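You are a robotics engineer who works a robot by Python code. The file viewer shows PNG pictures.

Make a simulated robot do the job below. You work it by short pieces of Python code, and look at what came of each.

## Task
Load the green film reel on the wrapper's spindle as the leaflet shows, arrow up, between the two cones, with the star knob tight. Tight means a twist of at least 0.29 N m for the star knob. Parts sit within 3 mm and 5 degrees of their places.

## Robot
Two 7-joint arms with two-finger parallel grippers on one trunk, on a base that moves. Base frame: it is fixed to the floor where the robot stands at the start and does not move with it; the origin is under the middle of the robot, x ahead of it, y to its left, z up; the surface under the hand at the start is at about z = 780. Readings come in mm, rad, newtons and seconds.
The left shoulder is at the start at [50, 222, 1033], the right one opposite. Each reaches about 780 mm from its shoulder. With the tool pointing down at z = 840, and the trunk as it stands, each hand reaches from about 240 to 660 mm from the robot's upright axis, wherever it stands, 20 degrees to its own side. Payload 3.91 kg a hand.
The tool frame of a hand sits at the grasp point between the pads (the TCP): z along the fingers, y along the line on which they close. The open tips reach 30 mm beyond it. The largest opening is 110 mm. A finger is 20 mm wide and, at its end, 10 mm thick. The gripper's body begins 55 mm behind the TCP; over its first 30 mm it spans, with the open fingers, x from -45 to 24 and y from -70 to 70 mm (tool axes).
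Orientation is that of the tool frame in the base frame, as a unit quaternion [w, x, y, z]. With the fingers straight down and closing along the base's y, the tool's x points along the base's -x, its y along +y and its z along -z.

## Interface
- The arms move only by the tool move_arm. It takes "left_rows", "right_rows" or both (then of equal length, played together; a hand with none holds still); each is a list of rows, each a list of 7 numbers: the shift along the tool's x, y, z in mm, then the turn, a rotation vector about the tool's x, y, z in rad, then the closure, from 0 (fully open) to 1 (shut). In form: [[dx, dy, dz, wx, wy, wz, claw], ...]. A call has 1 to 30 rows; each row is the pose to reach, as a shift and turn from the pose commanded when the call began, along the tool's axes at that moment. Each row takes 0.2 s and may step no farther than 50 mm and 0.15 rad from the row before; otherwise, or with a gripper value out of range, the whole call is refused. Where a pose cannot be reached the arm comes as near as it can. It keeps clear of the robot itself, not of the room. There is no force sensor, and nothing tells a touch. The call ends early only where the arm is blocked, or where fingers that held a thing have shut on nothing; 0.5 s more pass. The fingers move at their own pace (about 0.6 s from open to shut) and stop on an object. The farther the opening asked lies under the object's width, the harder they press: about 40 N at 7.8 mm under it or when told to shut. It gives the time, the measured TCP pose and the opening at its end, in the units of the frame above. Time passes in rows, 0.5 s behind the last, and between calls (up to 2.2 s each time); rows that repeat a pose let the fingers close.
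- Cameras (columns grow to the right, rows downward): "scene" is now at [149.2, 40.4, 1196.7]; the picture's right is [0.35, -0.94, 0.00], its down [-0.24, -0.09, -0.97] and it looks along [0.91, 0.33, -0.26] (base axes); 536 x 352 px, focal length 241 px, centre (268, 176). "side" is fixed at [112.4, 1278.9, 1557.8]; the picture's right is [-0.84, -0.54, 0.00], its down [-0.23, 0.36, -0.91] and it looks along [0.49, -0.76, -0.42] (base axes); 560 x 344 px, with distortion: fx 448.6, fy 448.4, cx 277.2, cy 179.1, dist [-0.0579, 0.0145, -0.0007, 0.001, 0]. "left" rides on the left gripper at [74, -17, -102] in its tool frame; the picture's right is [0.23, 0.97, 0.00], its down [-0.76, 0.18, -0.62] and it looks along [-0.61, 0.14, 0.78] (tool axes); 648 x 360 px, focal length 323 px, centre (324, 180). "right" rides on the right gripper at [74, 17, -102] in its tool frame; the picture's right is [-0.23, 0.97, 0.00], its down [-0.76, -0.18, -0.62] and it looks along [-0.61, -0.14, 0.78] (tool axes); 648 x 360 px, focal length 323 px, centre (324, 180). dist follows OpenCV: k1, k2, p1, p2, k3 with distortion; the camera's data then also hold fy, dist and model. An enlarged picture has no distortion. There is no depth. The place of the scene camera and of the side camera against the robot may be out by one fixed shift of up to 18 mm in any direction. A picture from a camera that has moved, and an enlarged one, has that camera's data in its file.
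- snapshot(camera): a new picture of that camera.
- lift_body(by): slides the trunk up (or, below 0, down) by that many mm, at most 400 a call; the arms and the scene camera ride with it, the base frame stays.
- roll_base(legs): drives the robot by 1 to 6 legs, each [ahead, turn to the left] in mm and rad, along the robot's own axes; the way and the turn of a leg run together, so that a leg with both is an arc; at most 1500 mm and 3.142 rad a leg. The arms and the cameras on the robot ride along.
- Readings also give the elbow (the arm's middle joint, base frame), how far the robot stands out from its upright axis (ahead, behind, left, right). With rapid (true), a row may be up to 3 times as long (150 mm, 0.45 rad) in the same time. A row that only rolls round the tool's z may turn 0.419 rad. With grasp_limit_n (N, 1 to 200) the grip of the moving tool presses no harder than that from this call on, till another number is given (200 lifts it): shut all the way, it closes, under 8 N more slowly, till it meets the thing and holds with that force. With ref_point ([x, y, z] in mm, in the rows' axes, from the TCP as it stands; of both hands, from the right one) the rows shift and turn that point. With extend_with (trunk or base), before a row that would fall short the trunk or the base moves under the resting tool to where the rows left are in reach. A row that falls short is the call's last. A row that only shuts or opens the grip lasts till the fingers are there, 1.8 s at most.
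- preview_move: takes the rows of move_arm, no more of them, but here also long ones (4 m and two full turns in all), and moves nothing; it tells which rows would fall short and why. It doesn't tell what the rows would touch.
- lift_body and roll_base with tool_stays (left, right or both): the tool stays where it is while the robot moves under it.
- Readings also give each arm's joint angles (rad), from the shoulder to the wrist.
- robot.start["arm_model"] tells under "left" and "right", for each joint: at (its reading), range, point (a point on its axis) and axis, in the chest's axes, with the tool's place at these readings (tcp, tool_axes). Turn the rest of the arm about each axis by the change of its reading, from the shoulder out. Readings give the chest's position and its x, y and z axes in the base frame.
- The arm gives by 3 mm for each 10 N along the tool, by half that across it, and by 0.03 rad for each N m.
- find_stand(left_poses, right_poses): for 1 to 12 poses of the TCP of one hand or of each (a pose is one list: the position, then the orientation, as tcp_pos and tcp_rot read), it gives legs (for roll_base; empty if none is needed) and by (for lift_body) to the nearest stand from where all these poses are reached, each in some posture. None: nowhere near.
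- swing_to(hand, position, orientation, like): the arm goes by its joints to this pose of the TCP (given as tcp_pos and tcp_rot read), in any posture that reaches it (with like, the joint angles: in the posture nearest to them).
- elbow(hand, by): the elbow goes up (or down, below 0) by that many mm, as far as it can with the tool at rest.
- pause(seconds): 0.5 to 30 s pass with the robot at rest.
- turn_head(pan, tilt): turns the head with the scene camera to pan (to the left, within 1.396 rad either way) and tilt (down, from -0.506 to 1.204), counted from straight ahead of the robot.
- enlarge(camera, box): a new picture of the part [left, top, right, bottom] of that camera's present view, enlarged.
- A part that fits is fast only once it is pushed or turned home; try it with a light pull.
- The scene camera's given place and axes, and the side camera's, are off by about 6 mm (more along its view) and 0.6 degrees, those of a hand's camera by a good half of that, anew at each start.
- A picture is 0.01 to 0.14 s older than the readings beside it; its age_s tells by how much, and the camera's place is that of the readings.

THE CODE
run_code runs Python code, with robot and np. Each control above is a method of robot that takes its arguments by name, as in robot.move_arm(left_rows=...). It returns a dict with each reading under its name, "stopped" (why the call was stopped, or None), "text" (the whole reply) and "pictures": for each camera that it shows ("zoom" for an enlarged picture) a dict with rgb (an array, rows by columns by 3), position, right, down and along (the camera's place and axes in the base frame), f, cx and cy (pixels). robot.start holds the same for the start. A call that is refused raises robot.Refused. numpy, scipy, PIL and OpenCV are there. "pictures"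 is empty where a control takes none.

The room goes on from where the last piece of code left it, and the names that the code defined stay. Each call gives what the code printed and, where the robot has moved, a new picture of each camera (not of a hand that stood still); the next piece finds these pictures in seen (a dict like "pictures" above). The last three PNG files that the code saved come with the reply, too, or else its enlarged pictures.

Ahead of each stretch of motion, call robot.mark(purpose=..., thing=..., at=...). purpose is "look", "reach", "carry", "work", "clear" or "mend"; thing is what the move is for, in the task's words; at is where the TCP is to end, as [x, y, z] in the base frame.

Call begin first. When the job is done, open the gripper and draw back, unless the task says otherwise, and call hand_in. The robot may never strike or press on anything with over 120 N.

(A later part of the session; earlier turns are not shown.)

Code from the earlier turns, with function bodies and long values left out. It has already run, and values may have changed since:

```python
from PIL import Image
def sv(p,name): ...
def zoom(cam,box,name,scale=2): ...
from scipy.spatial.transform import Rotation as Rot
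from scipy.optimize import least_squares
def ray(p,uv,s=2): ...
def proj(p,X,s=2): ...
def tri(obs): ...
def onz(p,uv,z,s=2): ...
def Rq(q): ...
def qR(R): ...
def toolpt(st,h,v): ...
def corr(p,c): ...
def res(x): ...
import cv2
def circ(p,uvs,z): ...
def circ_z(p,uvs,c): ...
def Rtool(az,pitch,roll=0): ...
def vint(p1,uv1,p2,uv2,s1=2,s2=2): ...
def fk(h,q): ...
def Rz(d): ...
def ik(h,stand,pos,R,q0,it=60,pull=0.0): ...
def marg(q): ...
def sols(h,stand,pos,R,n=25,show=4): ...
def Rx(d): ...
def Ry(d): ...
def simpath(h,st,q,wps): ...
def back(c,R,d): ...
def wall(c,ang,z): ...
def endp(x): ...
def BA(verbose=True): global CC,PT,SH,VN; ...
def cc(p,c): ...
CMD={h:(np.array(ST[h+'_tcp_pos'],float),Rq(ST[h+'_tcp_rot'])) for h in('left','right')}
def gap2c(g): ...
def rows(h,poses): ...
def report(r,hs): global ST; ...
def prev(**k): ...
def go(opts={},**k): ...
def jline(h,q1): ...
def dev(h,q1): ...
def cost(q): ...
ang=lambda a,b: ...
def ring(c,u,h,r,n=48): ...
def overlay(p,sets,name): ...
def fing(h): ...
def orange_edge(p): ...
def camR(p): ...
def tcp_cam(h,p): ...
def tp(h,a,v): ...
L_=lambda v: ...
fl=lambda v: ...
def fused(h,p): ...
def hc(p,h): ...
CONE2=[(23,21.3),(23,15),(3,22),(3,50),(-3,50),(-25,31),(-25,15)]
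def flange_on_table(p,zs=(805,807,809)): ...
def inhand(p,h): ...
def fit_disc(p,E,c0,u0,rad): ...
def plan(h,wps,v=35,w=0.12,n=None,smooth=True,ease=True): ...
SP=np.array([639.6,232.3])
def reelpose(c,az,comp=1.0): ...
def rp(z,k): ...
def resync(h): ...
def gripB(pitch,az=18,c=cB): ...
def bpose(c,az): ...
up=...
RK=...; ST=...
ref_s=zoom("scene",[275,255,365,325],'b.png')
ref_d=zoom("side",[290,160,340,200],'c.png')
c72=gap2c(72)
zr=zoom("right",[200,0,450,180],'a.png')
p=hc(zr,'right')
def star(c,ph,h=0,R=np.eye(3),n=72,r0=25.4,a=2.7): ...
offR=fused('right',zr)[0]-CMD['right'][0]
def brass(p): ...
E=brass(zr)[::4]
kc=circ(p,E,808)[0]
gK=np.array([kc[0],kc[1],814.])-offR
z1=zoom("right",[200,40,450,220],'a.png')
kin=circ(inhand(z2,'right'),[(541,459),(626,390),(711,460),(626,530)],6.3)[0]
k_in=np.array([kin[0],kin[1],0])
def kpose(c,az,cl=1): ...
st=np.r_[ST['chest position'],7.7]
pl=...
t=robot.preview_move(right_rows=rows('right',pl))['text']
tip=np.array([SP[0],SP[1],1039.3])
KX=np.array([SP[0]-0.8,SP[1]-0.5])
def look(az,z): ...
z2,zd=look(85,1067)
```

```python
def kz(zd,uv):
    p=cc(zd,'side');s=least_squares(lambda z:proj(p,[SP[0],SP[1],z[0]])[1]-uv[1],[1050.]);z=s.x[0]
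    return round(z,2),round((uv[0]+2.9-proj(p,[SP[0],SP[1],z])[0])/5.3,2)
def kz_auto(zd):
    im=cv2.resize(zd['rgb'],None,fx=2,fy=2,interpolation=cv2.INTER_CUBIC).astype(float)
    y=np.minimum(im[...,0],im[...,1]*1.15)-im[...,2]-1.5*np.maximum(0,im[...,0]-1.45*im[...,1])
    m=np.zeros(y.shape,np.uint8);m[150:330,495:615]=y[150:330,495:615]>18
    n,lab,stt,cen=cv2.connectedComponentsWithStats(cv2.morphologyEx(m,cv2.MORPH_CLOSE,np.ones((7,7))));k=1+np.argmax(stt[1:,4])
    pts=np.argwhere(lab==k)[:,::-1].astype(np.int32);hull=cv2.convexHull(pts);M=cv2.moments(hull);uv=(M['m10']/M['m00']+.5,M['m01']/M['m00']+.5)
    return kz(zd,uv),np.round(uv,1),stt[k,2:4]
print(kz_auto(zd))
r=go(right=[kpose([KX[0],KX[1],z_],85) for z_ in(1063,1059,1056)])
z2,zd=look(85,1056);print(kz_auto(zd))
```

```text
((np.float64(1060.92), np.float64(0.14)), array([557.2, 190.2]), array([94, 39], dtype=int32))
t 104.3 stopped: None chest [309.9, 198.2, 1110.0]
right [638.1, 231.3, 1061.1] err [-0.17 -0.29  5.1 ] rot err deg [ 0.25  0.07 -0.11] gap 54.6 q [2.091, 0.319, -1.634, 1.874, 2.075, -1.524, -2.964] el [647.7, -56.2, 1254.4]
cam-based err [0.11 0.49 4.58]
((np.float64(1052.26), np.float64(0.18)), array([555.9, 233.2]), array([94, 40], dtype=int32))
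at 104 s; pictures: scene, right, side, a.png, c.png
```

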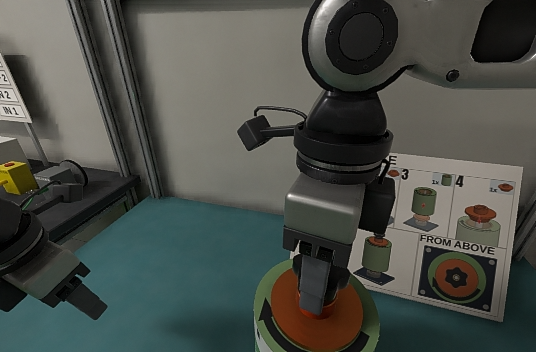

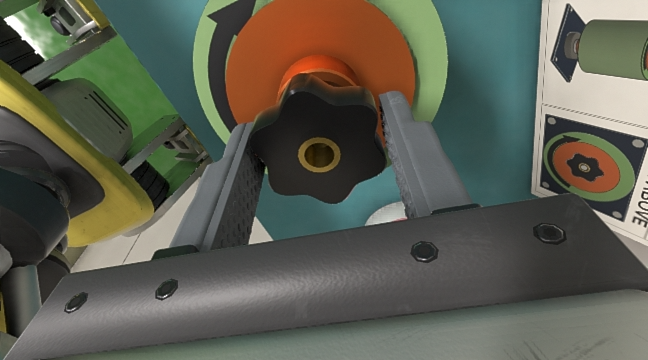

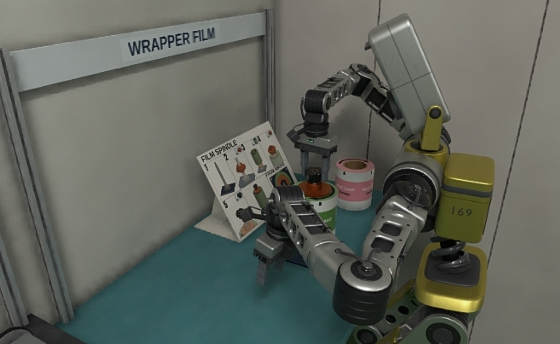

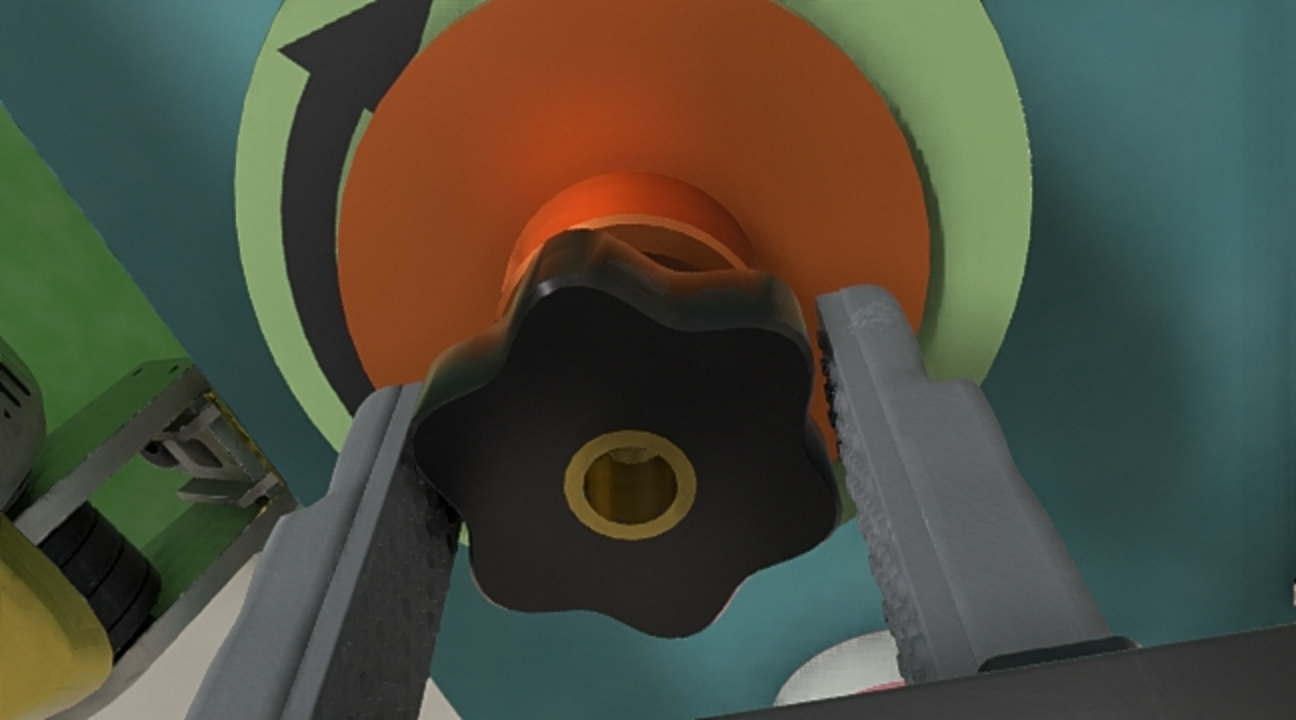

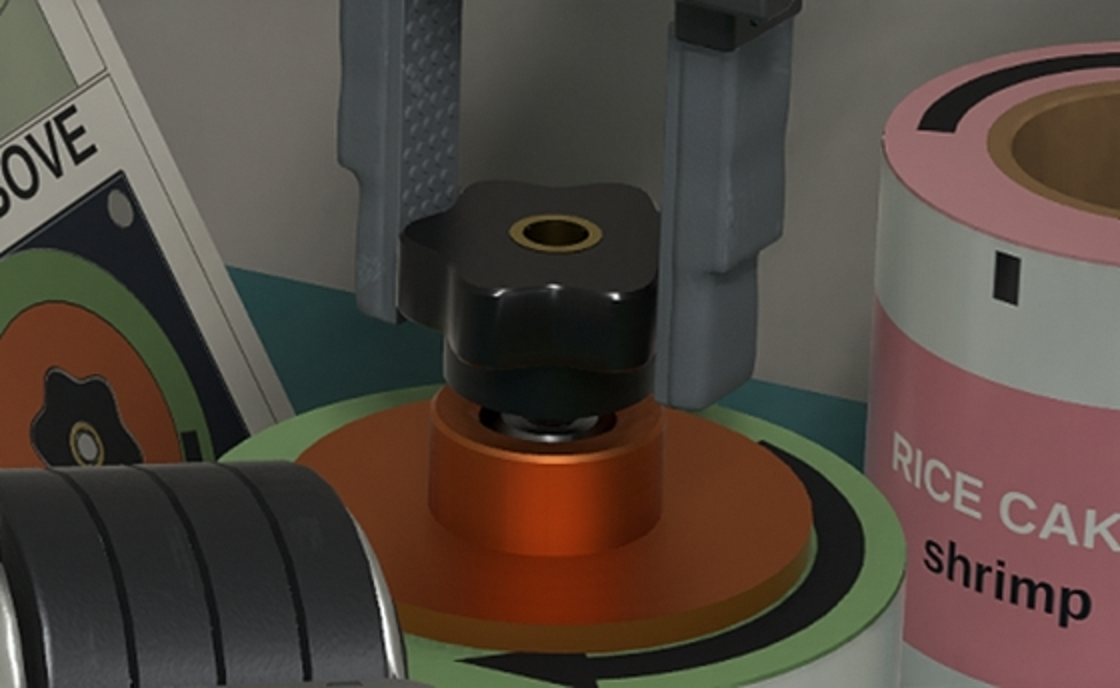

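```python
def roll(deg,dz,cl,step=22,ease=True):
    p0,R0=CMD['right'];n=int(np.ceil(abs(deg)/step))+(1 if ease and abs(deg)>60 else 0)
    wt=np.ones(n)
    if ease and abs(deg)>60: wt[[0,-1]]=0.5
    s=np.cumsum(wt)/wt.sum()
    return [(p0+[0,0,dz*k],Rz(-deg*k)@R0,cl) for k in s]
robot.mark(purpose="work",thing="star knob: screw it down clockwise",at=[639.5,232,1053])
pl=roll(300,-1.0,1)
t=robot.preview_move(right_rows=rows('right',pl))['text'];print(len(pl),t)
if 'every row' in t:
    try: r=go(right=pl)
    except robot.Refused as e:
        print('refused',e);r=go(right=roll(300,0,1))
    z2,zd=look(0,0);print(kz_auto(zd))
```

```text
15 right hand would fall short: row 9, 10, 11, 12, 13, 14, 15 (row 9: joint 6, 7 at its end (1 is at the shoulder); short by 1.0 mm and 2.88 rad; another posture of the arm reaches the last pose; with extend_with the robot looks for a place from which the rows are in reach)
at 104 s; pictures: scene, side
```

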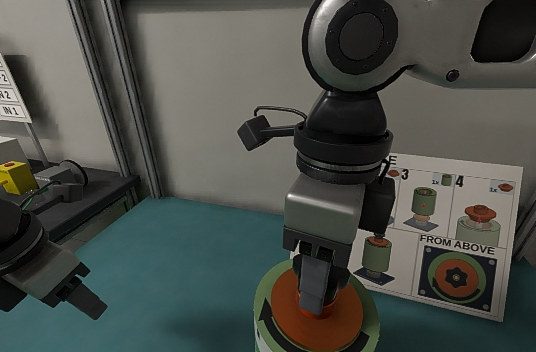

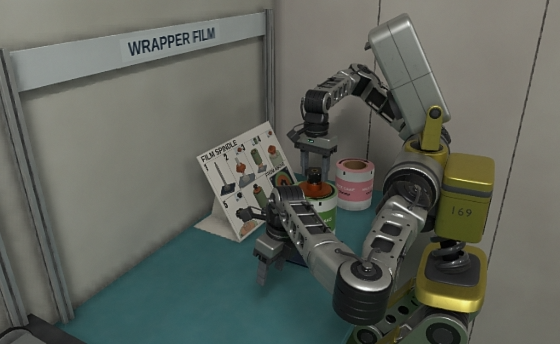

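```python
def rows(h,poses):
    p0,R0=CMD[h];out=[];last=np.zeros(3)
    for p,R,c in poses:
        v=Rot.from_matrix(R0.T@R).as_rotvec();n=np.linalg.norm(v)
        if n>1e-6:
            v2=v-2*np.pi*v/n
            if np.linalg.norm(v2-last)<np.linalg.norm(v-last): v=v2
        last=v;out.append([round(float(x),5) for x in np.r_[R0.T@(p-p0),v,c]])
    return out
t=robot.preview_move(right_rows=rows('right',pl))['text'];print(len(pl),t,rows('right',pl)[-1])
if 'every row' in t:
    try: r=go(right=pl)
    except robot.Refused as e:
        print('refused',e);r=go(right=roll(300,0,1))
    z2,zd=look(0,0);print(kz_auto(zd))
```

```text
15 every row is in reach [-0.0, 0.0, 1.0, -0.0, 0.0, 5.23599, 1.0]
t 107.7 stopped: None chest [309.9, 198.2, 1109.8]
right [638.4, 231.1, 1059.4] err [ 0.13 -0.49  4.4 ] rot err deg [0.03 0.11 0.45] gap 54.6 q [2.501, 0.202, -2.066, 1.874, 2.438, -1.19, 1.993] el [580.5, -32.7, 1342.1]
cam-based err [0.73 1.4  3.72]
((np.float64(1050.76), np.float64(0.18)), array([555.7, 240.7]), array([94, 40], dtype=int32))
at 108 s; pictures: scene, right, side, a.png, c.png
```

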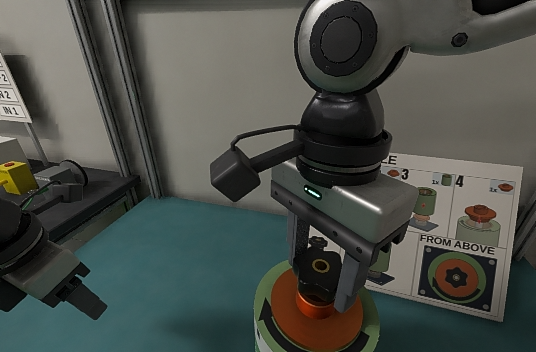

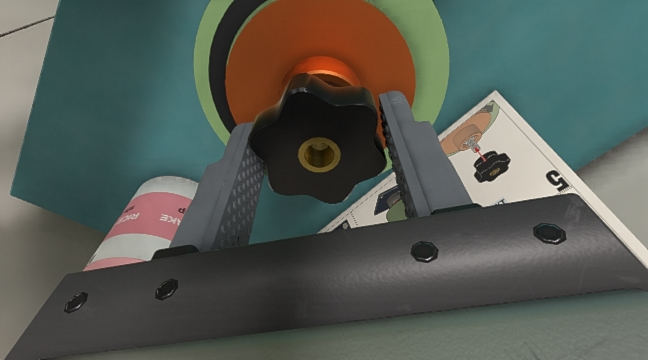

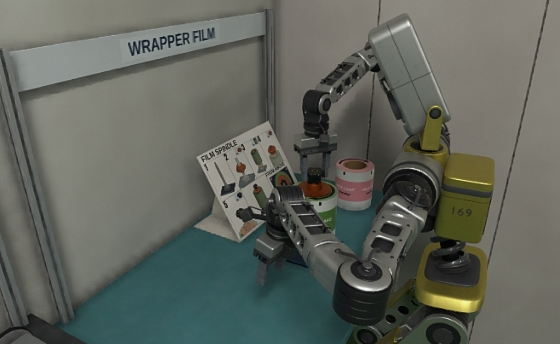

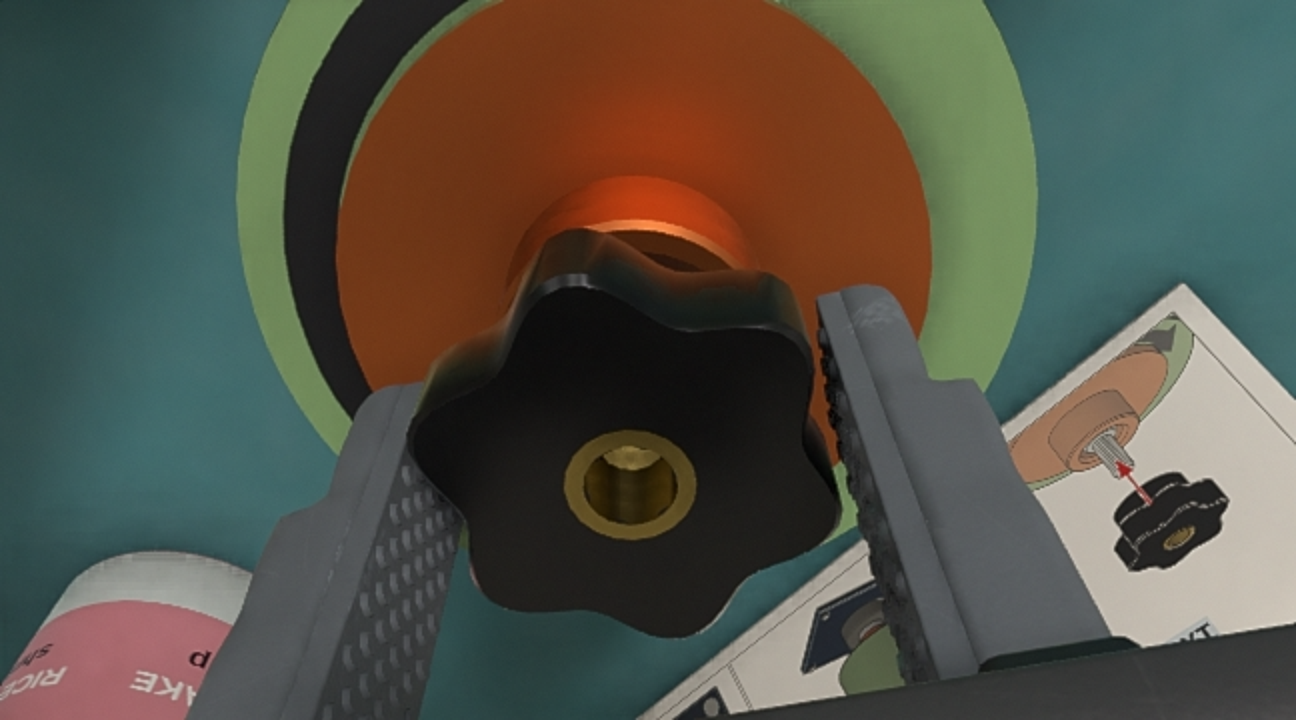

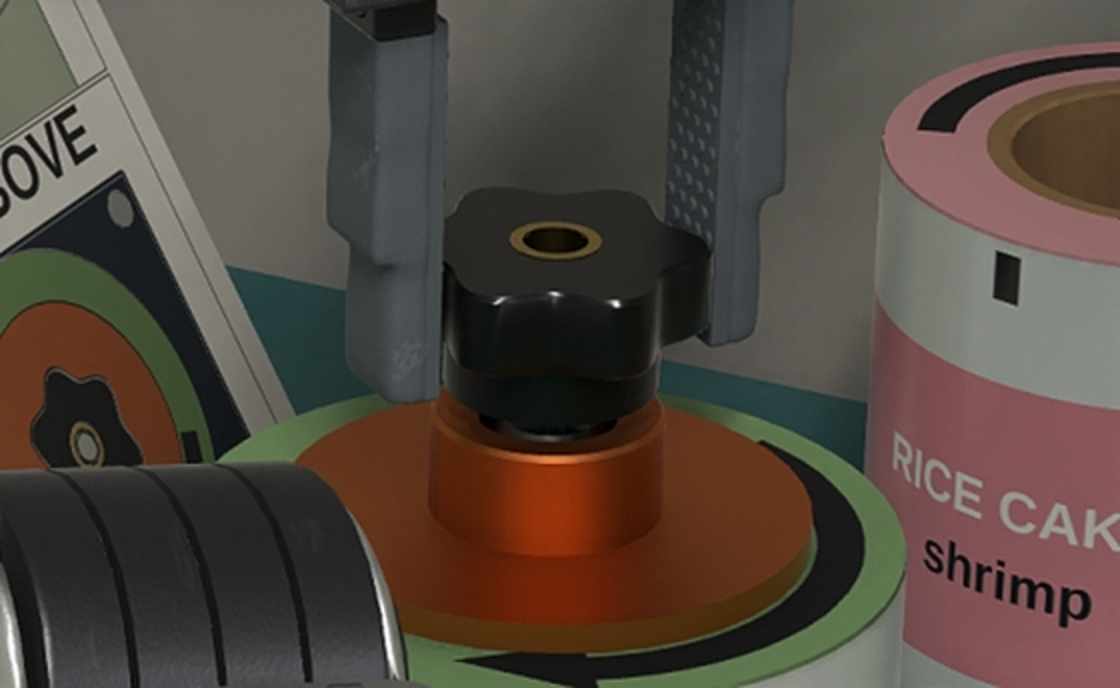

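```python
c68=gap2c(68)
def regrip(deg=300,opts={}):
    p0,R0=CMD['right'];b=roll(-deg,0,c68,step=23.5)
    return go(opts,right=[(p0,R0,c68)]+b+[(b[-1][0],b[-1][1],1.0)])
for i in range(2):
    r=regrip()
    if r['stopped']: break
    z2,zd=look(0,0);print('regripped',kz_auto(zd))
    r=go(right=roll(300,-1.5,1))
    z2,zd=look(0,0);k=kz_auto(zd);print('turned',k)
    if r['stopped']: break
```

```text
t 112.2 stopped: None chest [310.8, 197.6, 1112.0]
right [639.3, 231.1, 1056.2] err [ 1.03 -0.49  1.2 ] rot err deg [0.09 0.24 0.06] gap 54.6 q [1.778, 0.295, -1.321, 1.881, 1.866, -1.798, -2.845] el [681.3, -47.2, 1172.9]
cam-based err [-0.2   0.1   2.14]
regripped ((np.float64(1050.76), np.float64(0.18)), array([555.6, 240.7]), array([94, 40], dtype=int32))
t 115.6 stopped: None chest [310.2, 196.5, 1110.5]
right [640.3, 232.4, 1055.8] err [2.03 0.81 2.3 ] rot err deg [-0.33  0.1  -0.02] gap 54.6 q [2.475, 0.211, -2.046, 1.88, 2.405, -1.201, 2.026] el [581.8, -38.8, 1338.3]
cam-based err [2.62 0.75 1.48]
turned ((np.float64(1049.31), np.float64(0.17)), array([555.3, 247.8]), array([95, 40], dtype=int32))
t 120.1 stopped: None chest [309.9, 196.4, 1110.6]
right [638.2, 231.5, 1055.8] err [-0.07 -0.09  2.3 ] rot err deg [0.01 0.16 0.38] gap 54.6 q [1.789, 0.297, -1.335, 1.885, 1.871, -1.784, -2.85] el [679.5, -48.7, 1177.5]
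cam-based err [1.88 0.18 0.89]
regripped ((np.float64(1049.31), np.float64(0.17)), array([555.3, 247.8]), array([95, 40], dtype=int32))
t 123.5 stopped: None chest [310.1, 196.5, 1110.5]
right [640.7, 231.5, 1053.7] err [ 2.43 -0.09  1.7 ] rot err deg [-0.11  0.03 -0.17] gap 54.6 q [2.457, 0.218, -2.033, 1.883, 2.386, -1.208, 2.042] el [587.7, -34.6, 1332.3]
cam-based err [1.49 0.9  1.33]
turned ((np.float64(1047.86), np.float64(0.18)), array([555.1, 255. ]), array([94, 40], dtype=int32))
at 123 s; pictures: scene, right, side, a.png, c.png
```

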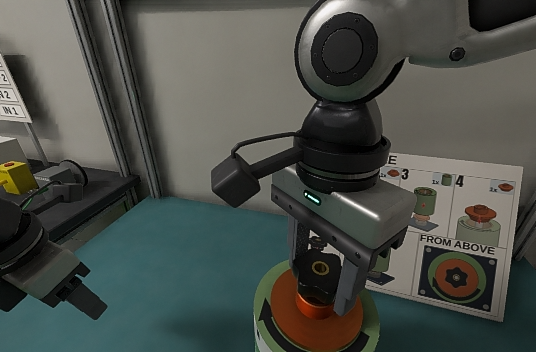

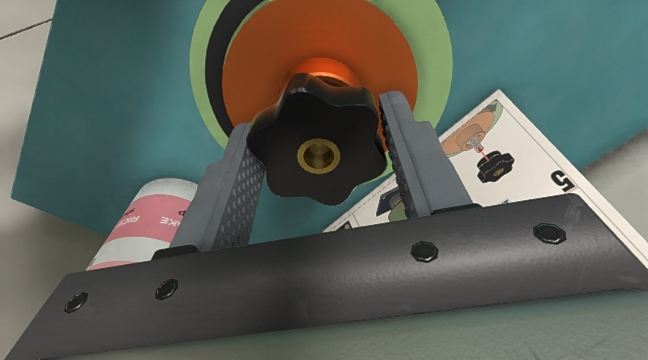

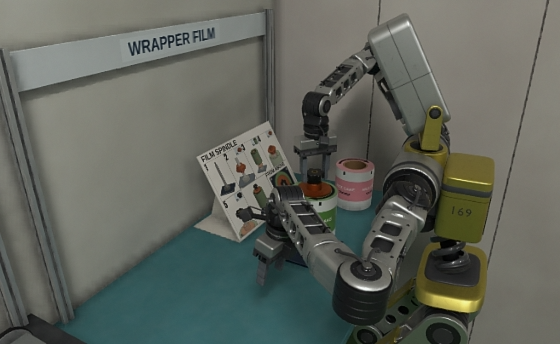

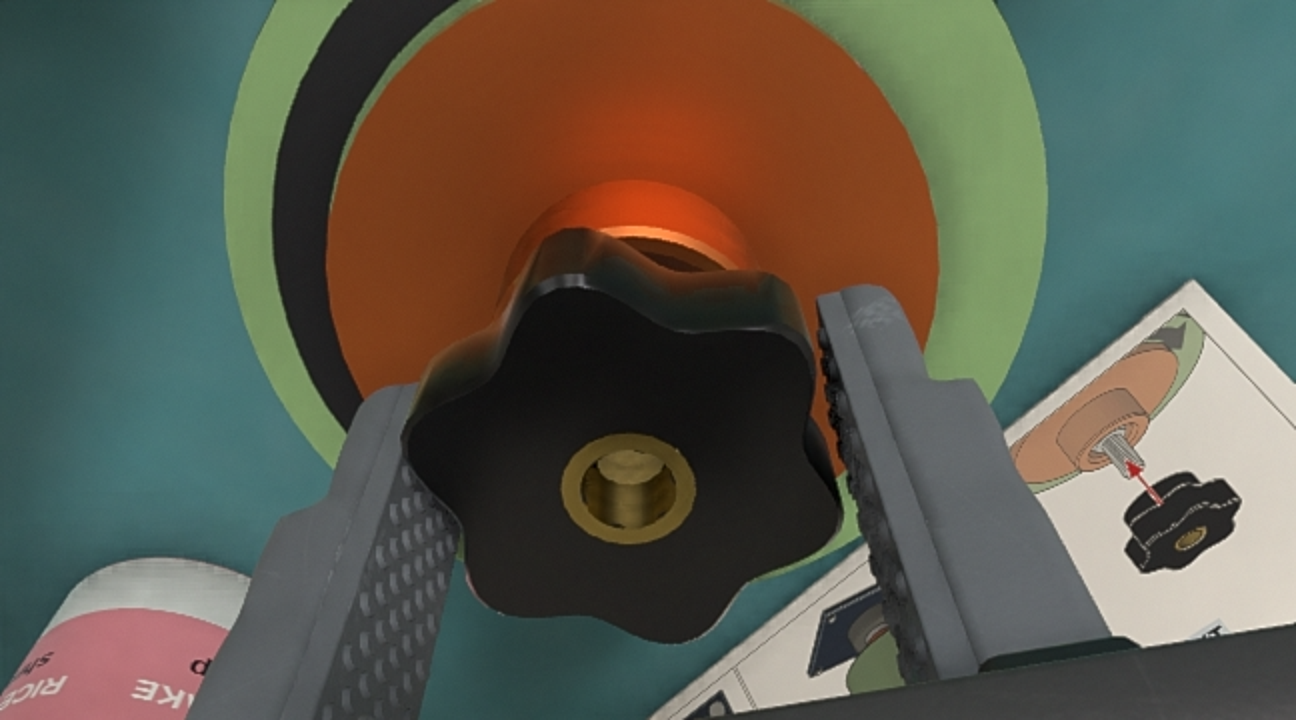

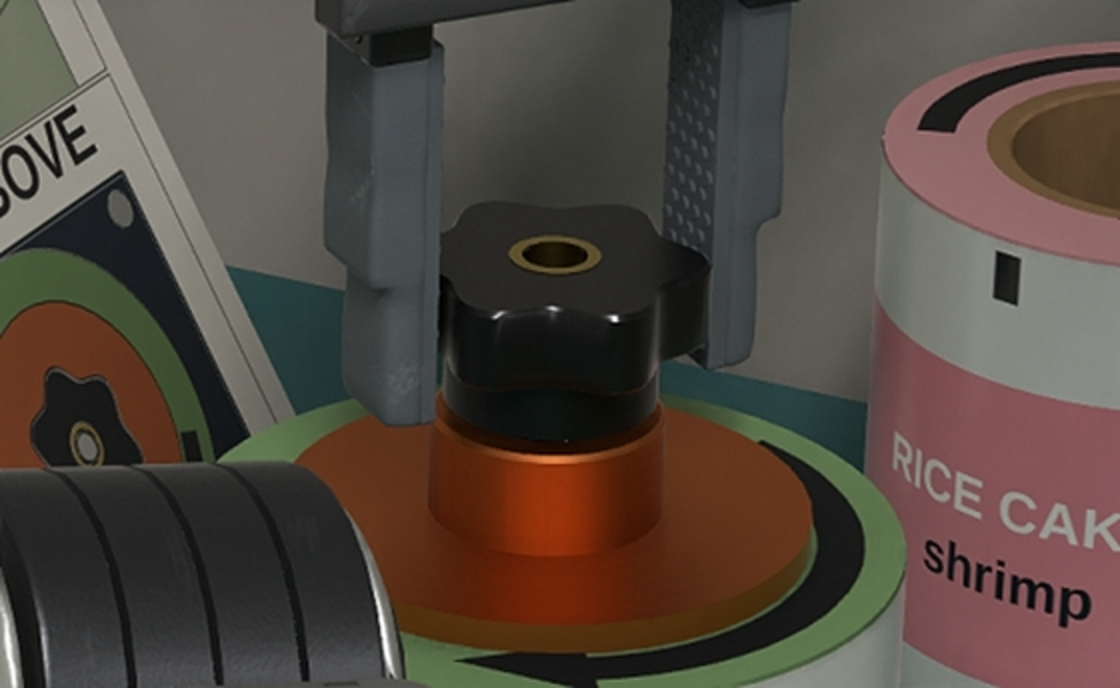

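```python
r=regrip()
if not r['stopped']:
    r=go(right=roll(300,-1.5,1))
    z2,zd=look(0,0);k=kz_auto(zd);print('turned',k)
    zk=k[0][0]
    zd2=zoom("side",[300,168,330,194],'c.png')
    zs=zoom("scene",[283,250,357,322],'b.png')
    p=cc(zd2,'side');print(p['f'],[ (z_,proj(p,ring([SP[0],SP[1],z_],up,0,rr,360))[:,1].max().round(1)) for z_,rr in[(zk-28,20),(1017,21.2),(1016.2,22),(997,22)]])
```

```text
t 128.2 stopped: None chest [309.9, 196.4, 1110.9]
right [638.4, 232.7, 1053.2] err [0.13 1.11 1.2 ] rot err deg [0.01 0.32 0.22] gap 55.0 q [1.78, 0.297, -1.33, 1.887, 1.864, -1.787, -2.847] el [680.8, -47.1, 1175.3]
t 131.6 stopped: None chest [310.1, 196.4, 1110.1]
right [638.7, 230.7, 1052.4] err [ 0.43 -0.89  1.9 ] rot err deg [-0.11  0.03 -0.02] gap 55.0 q [2.44, 0.225, -2.018, 1.885, 2.367, -1.216, 2.054] el [590.0, -36.3, 1328.2]
cam-based err [2.33 1.86 1.86]
turned ((np.float64(1046.37), np.float64(0.15)), array([554.7, 262.3]), array([95, 41], dtype=int32))
5917.1 [(np.float64(1018.3699999999999), np.float64(427.0)), (1017, np.float64(443.5)), (1016.2, np.float64(453.5)), (997, np.float64(614.9))]
at 132 s; pictures: scene, side, a.png, c.png, b.png
```

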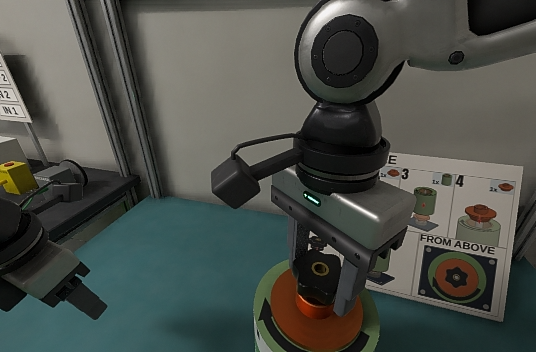

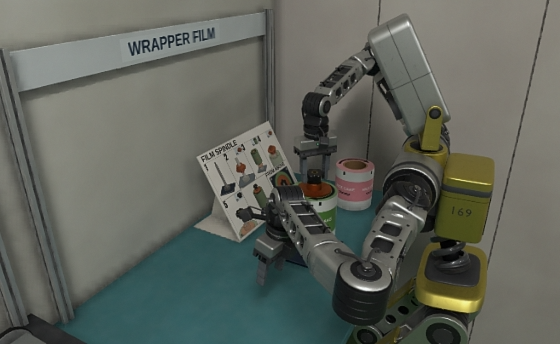

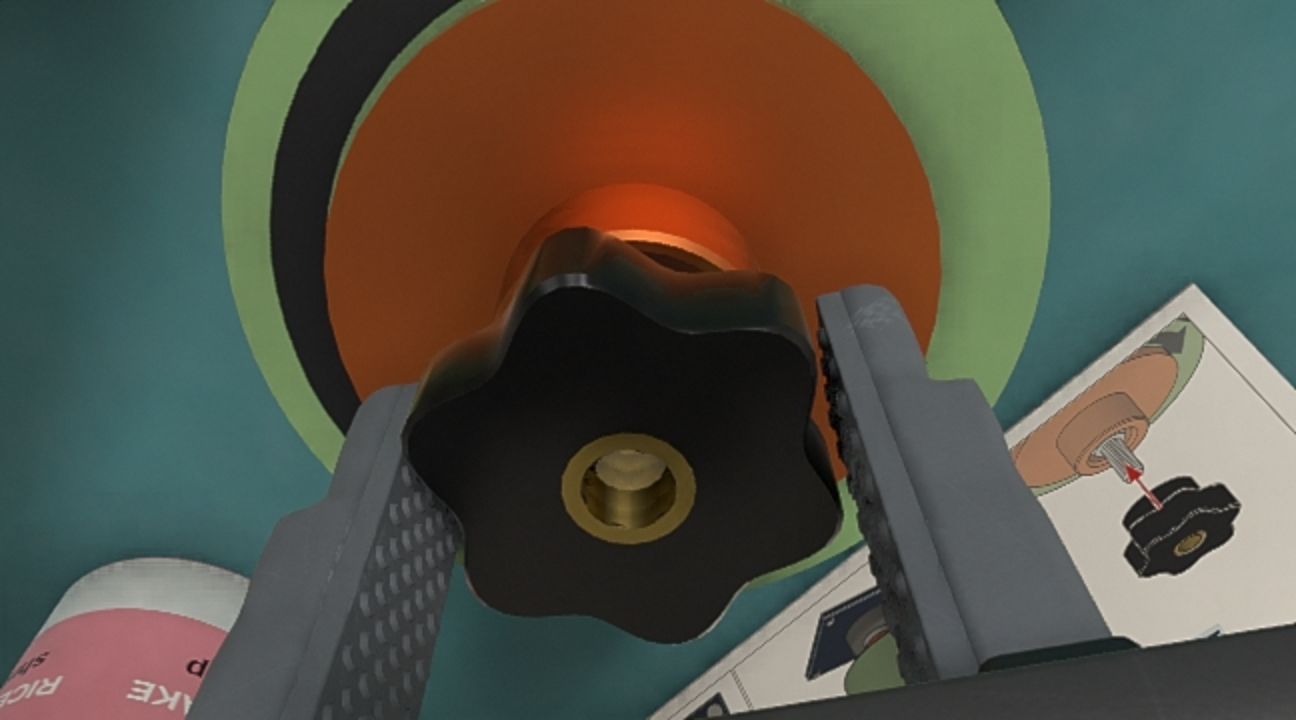

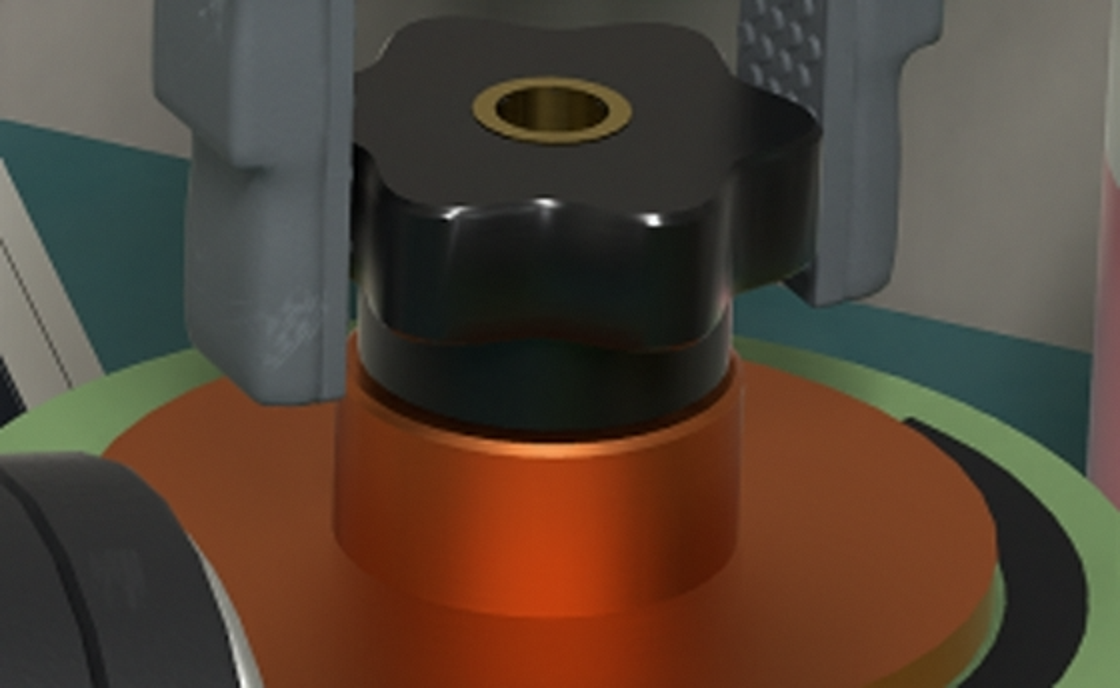

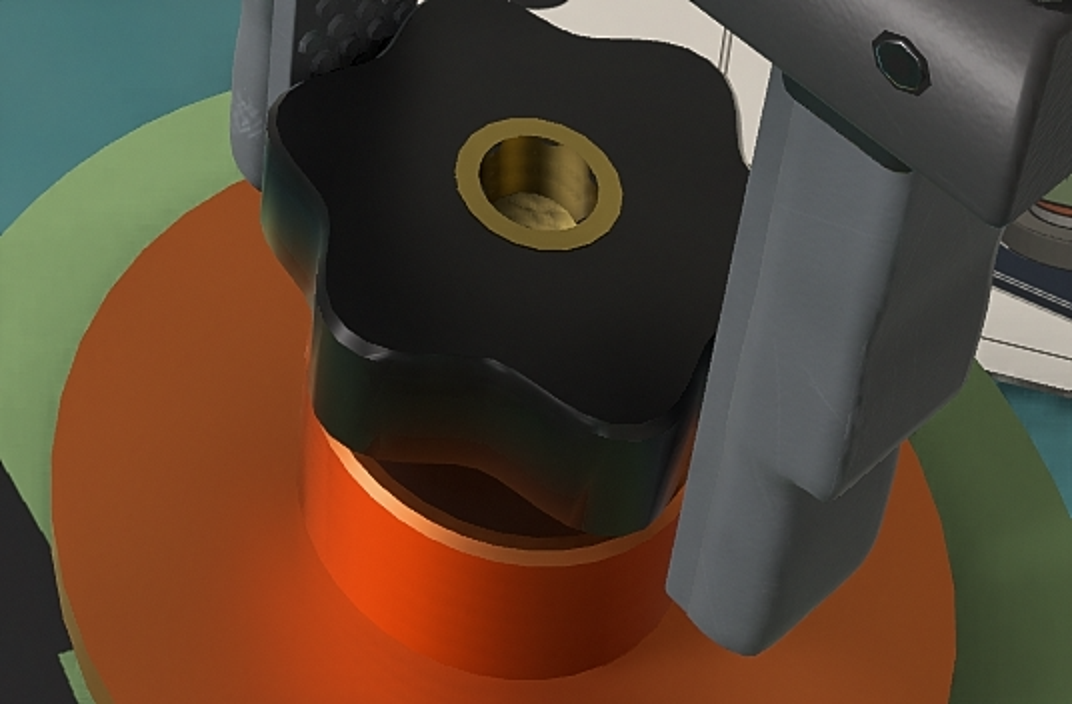

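```python
def lag(r): return np.degrees(Rot.from_matrix(Rq(r['right_tcp_rot'])@CMD['right'][1].T).as_rotvec())[2]
r=regrip(opts={'grasp_limit_n':16})
zref,zd=look(0,0);Image.fromarray(zref['rgb']).resize((1296,720),Image.BICUBIC).save('b.png')
r=go(right=roll(200,-1.0,1))
z2,zd=look(0,0);print('turned',kz_auto(zd),'lag',lag(r))
```

```text
t 136.1 stopped: None chest [309.9, 196.4, 1110.4]
right [639.0, 230.3, 1052.4] err [ 0.73 -1.29  1.9 ] rot err deg [-0.07  0.25  0.22] gap 55.4 q [1.778, 0.295, -1.332, 1.887, 1.862, -1.787, -2.847] el [675.8, -46.5, 1174.8]
cam-based err [0.56 0.45 1.38]
t 138.7 stopped: None chest [309.7, 197.0, 1110.4]
right [638.8, 233.0, 1051.2] err [0.53 1.41 1.7 ] rot err deg [ 0.16 -0.04 -0.32] gap 55.2 q [2.149, 0.312, -1.717, 1.888, 2.105, -1.445, 0.51] el [643.2, -53.8, 1265.5]
cam-based err [1.15 1.73 1.2 ]
turned ((np.float64(1045.41), np.float64(0.15)), array([554.5, 267. ]), array([93, 40], dtype=int32)) lag -0.32124562640713783
at 139 s; pictures: scene, right, side, b.png, a.png, c.png
```

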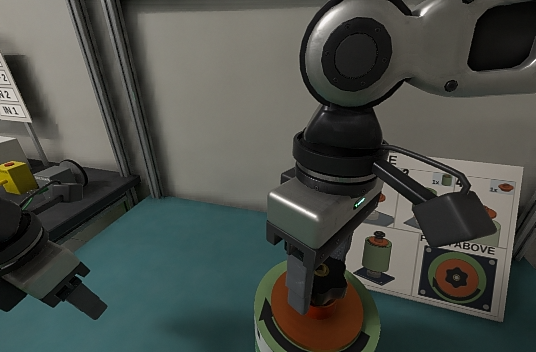

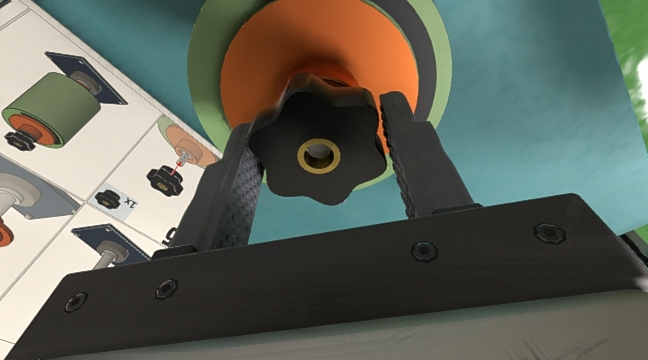

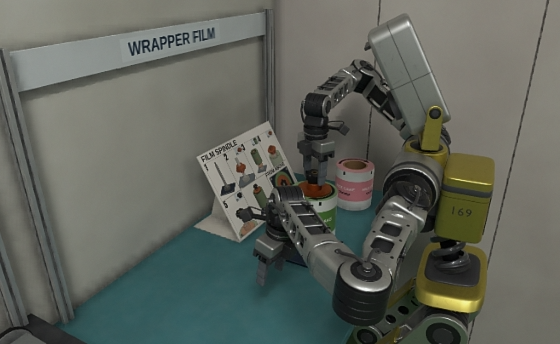

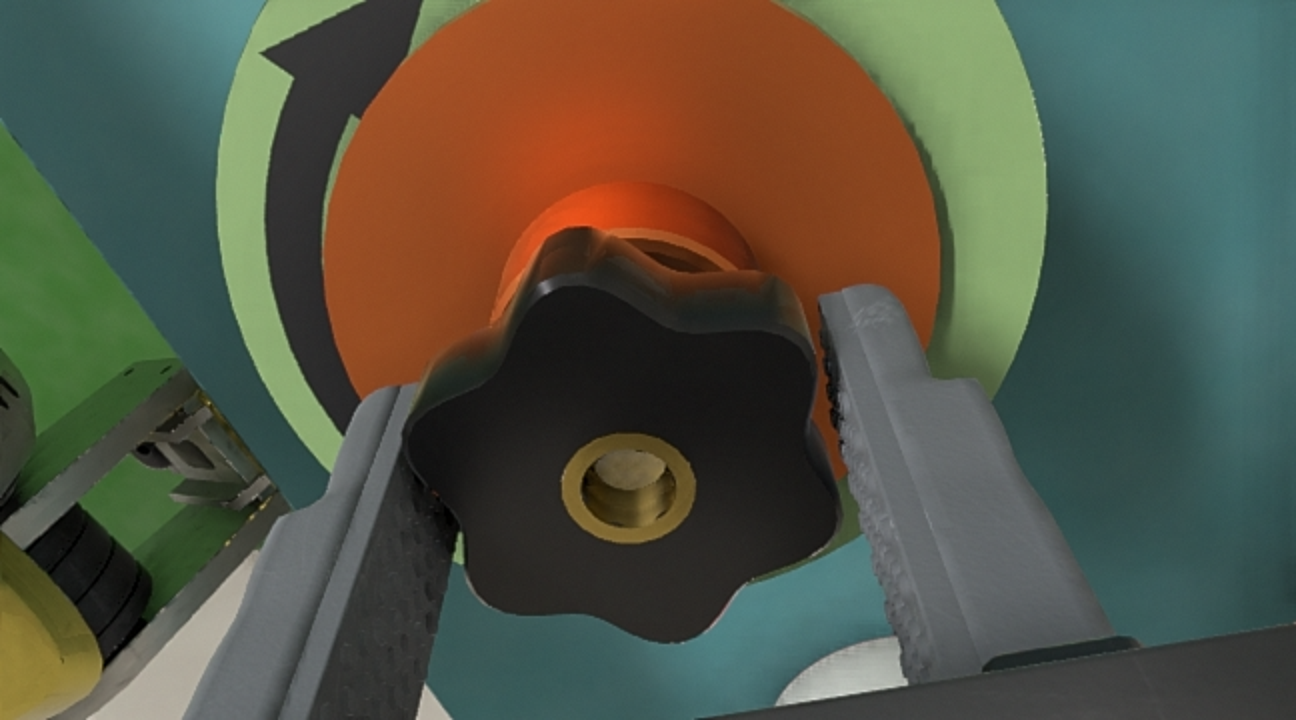

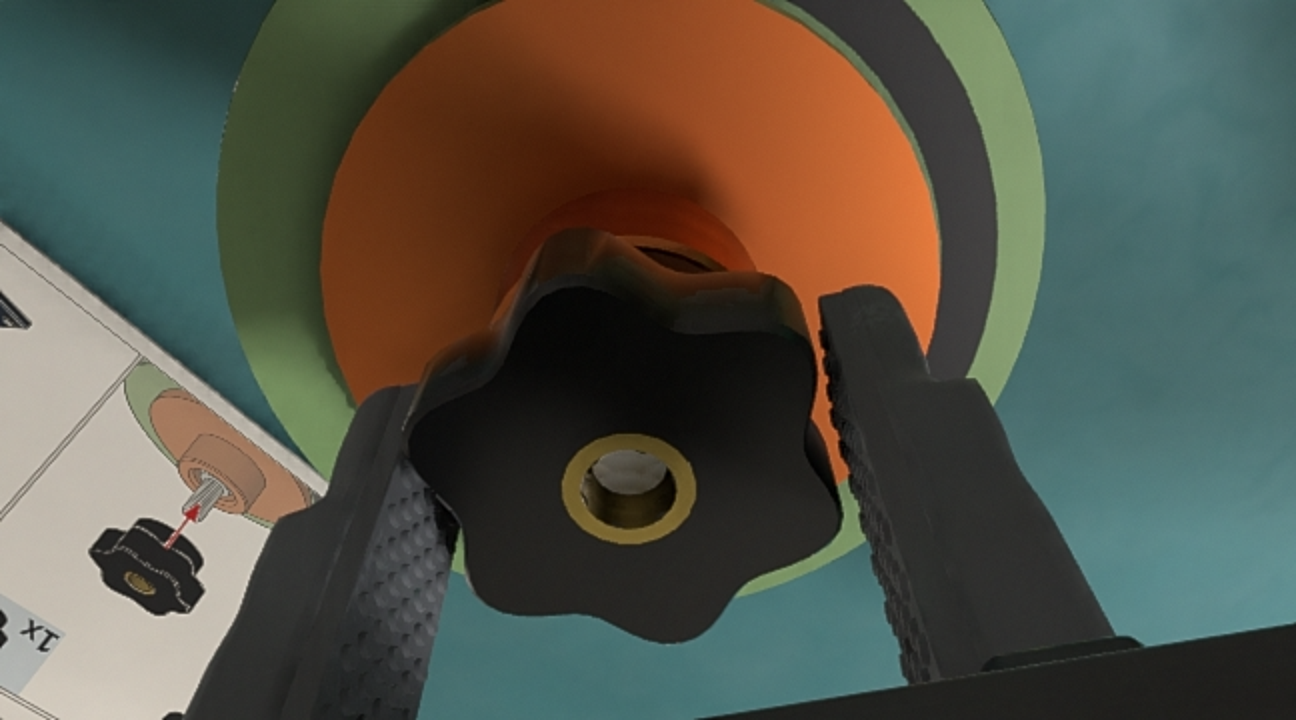

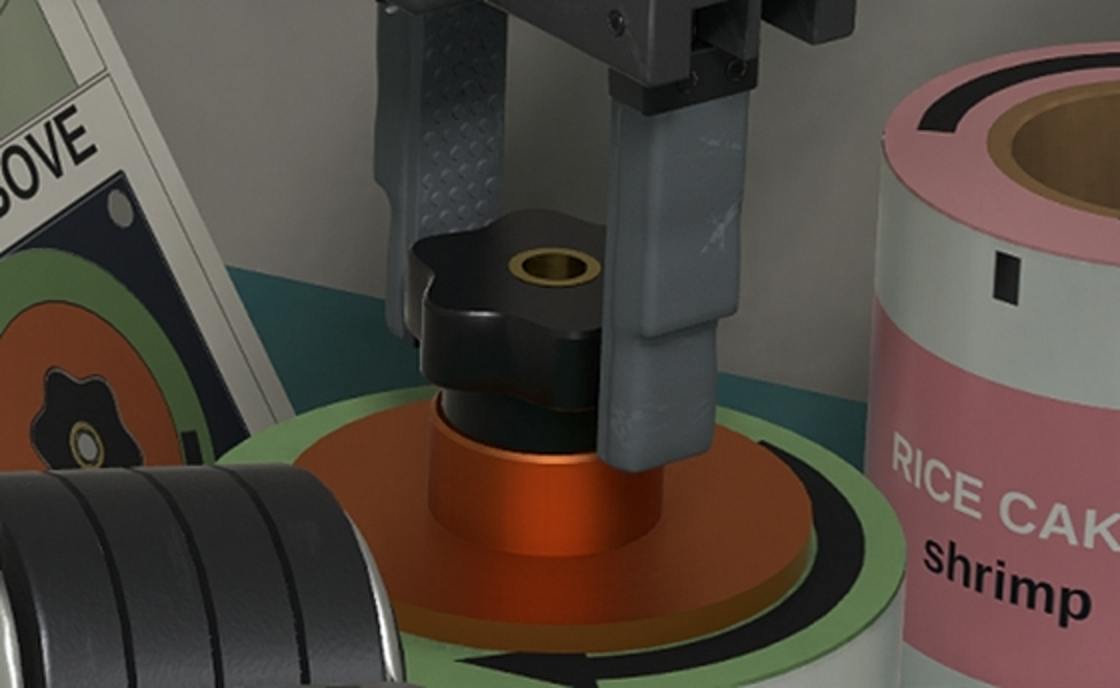

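```python
for i in range(5):
    r=go(right=roll(25,-0.12,1,step=9))
    z2,zd=look(0,0);l=lag(r);l2=np.degrees(Rot.from_matrix(tcp_cam('right',z2)[1]@CMD['right'][1].T).as_rotvec())[2]
    print('step',i,'lag',round(l,2),round(l2,2))
    try: print(kz_auto(zd))
    except Exception as e: print('hidden')
    if r['stopped'] or (l+l2)/2>0.5: break
```

```text
t 139.6 stopped: None chest [309.2, 197.6, 1112.6]
right [639.1, 232.7, 1051.0] err [0.83 1.11 1.62] rot err deg [ 0.19 -0.18 -0.38] gap 55.2 q [2.213, 0.3, -1.787, 1.892, 2.152, -1.388, 0.909] el [634.3, -58.2, 1283.3]
cam-based err [1.33 2.14 1.28]
step 0 lag -0.38 -0.42
hidden
t 140.5 stopped: None chest [309.1, 197.2, 1112.8]
right [638.2, 232.7, 1050.2] err [-0.07  1.11  0.94] rot err deg [-0.01  0.11  0.29] gap 55.4 q [2.278, 0.284, -1.855, 1.89, 2.211, -1.335, 1.295] el [620.4, -52.8, 1296.7]
cam-based err [0.63 2.15 0.8 ]
step 1 lag 0.29 0.29
((np.float64(1044.29), np.float64(6.15)), array([586.1, 272.6]), array([ 7, 12], dtype=int32))
t 141.6 stopped: None chest [309.3, 197.3, 1112.3]
right [637.7, 232.8, 1050.1] err [-0.57  1.21  0.96] rot err deg [0.12 0.1  1.17] gap 54.5 q [2.347, 0.264, -1.925, 1.892, 2.276, -1.278, 1.67] el [609.9, -46.6, 1311.0]
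cam-based err [0.26 2.23 1.61]
step 2 lag 1.17 1.1
((np.float64(1045.19), np.float64(0.19)), array([554.7, 268.2]), array([92, 40], dtype=int32))
at 142 s; pictures: scene, right, side, a.png, c.png
```

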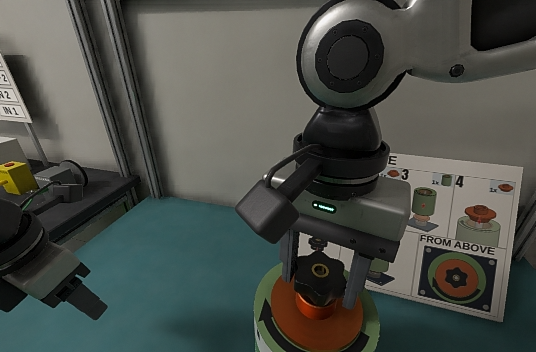

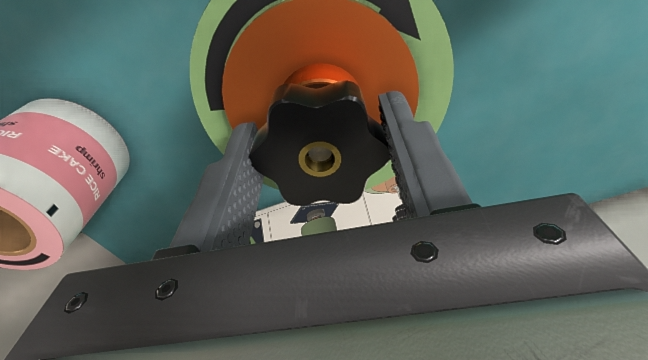

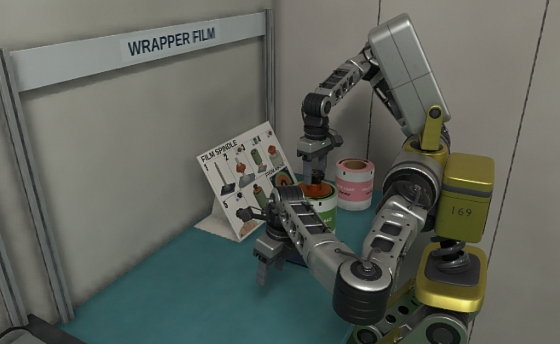

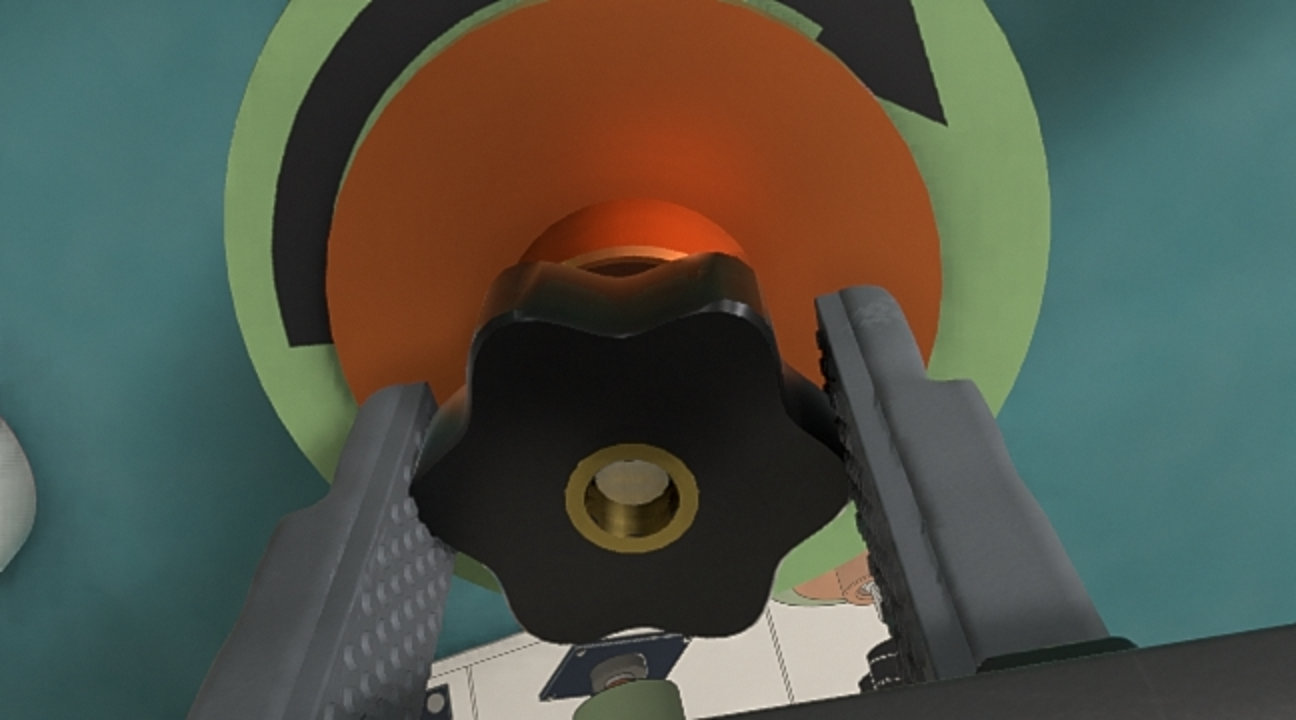

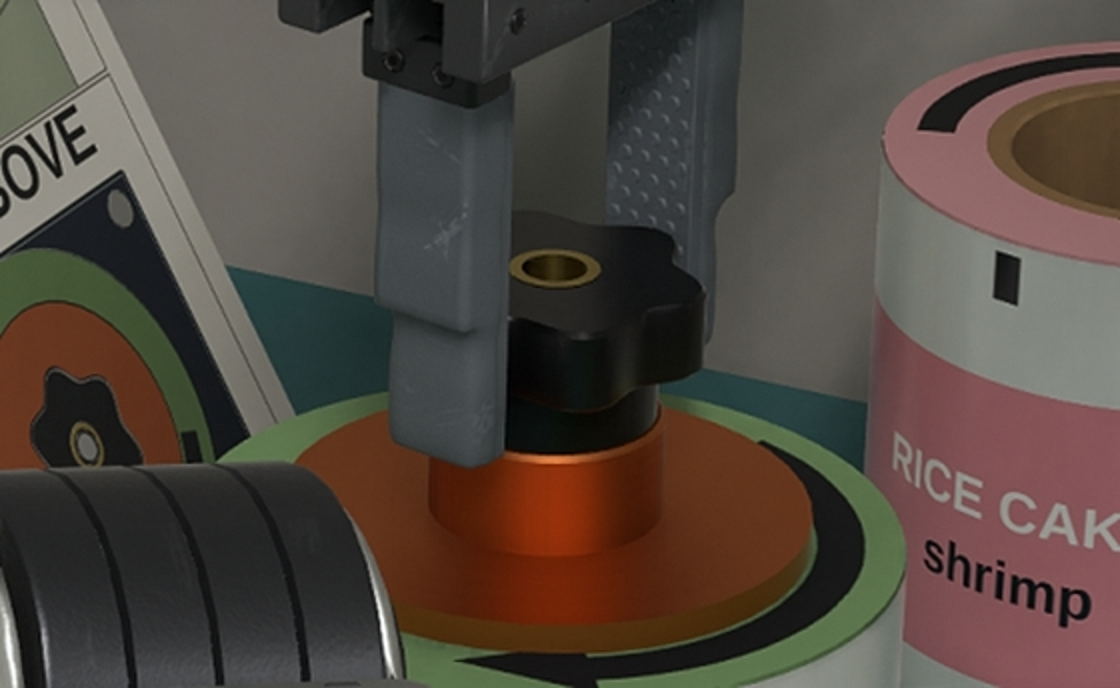

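```python
zs0=zoom("scene",[283,250,357,322],'b.png')
p0,R0=CMD['right'];c80=gap2c(80);endR=np.array([650,60,1135.])
robot.mark(purpose="clear",thing="star knob",at=fl(endR))
pl=[(p0,R0,c80)]+[(p0+d,R0,c80) for d in np.array([[0,0,12],[0,0,38],[1,-10,64],[3,-42,80],[5,-84,85],[8,-126,86],[10,-158,86],[11,-172,86]],float)]
t=robot.preview_move(right_rows=rows('right',pl))['text'];print(t)
if 'every row' in t:
    r=go({'grasp_limit_n':200},right=pl)
    zs=zoom("scene",[283,250,357,322],'a.png')
    zd=zoom("side",[270,160,390,255],'c.png')
    c0=np.array([SP[0],SP[1],994])
    overlay(cc(zd,'side'),[ring(c0,up,3,50),ring(c0,up,-3,68),ring([665.4,-136.8,929],up,0,68)],'c.png')
    print(kz_auto(robot.enlarge(camera='side',box=[290,155,340,200])['pictures']['zoom']))
```

```text
every row is in reach
t 144.1 stopped: None chest [308.8, 196.6, 1111.9]
right [648.7, 58.5, 1137.2] err [-0.57 -1.09  2.06] rot err deg [0.24 0.09 0.24] gap 80.7 q [2.541, 0.841, -1.922, 2.019, 2.302, -1.674, 1.408] el [543.8, -206.7, 1283.9]
((np.float64(1045.15), np.float64(0.18)), array([554.7, 268.4]), array([93, 39], dtype=int32))
at 144 s; pictures: scene, right, side, b.png, a.png, c.png
```

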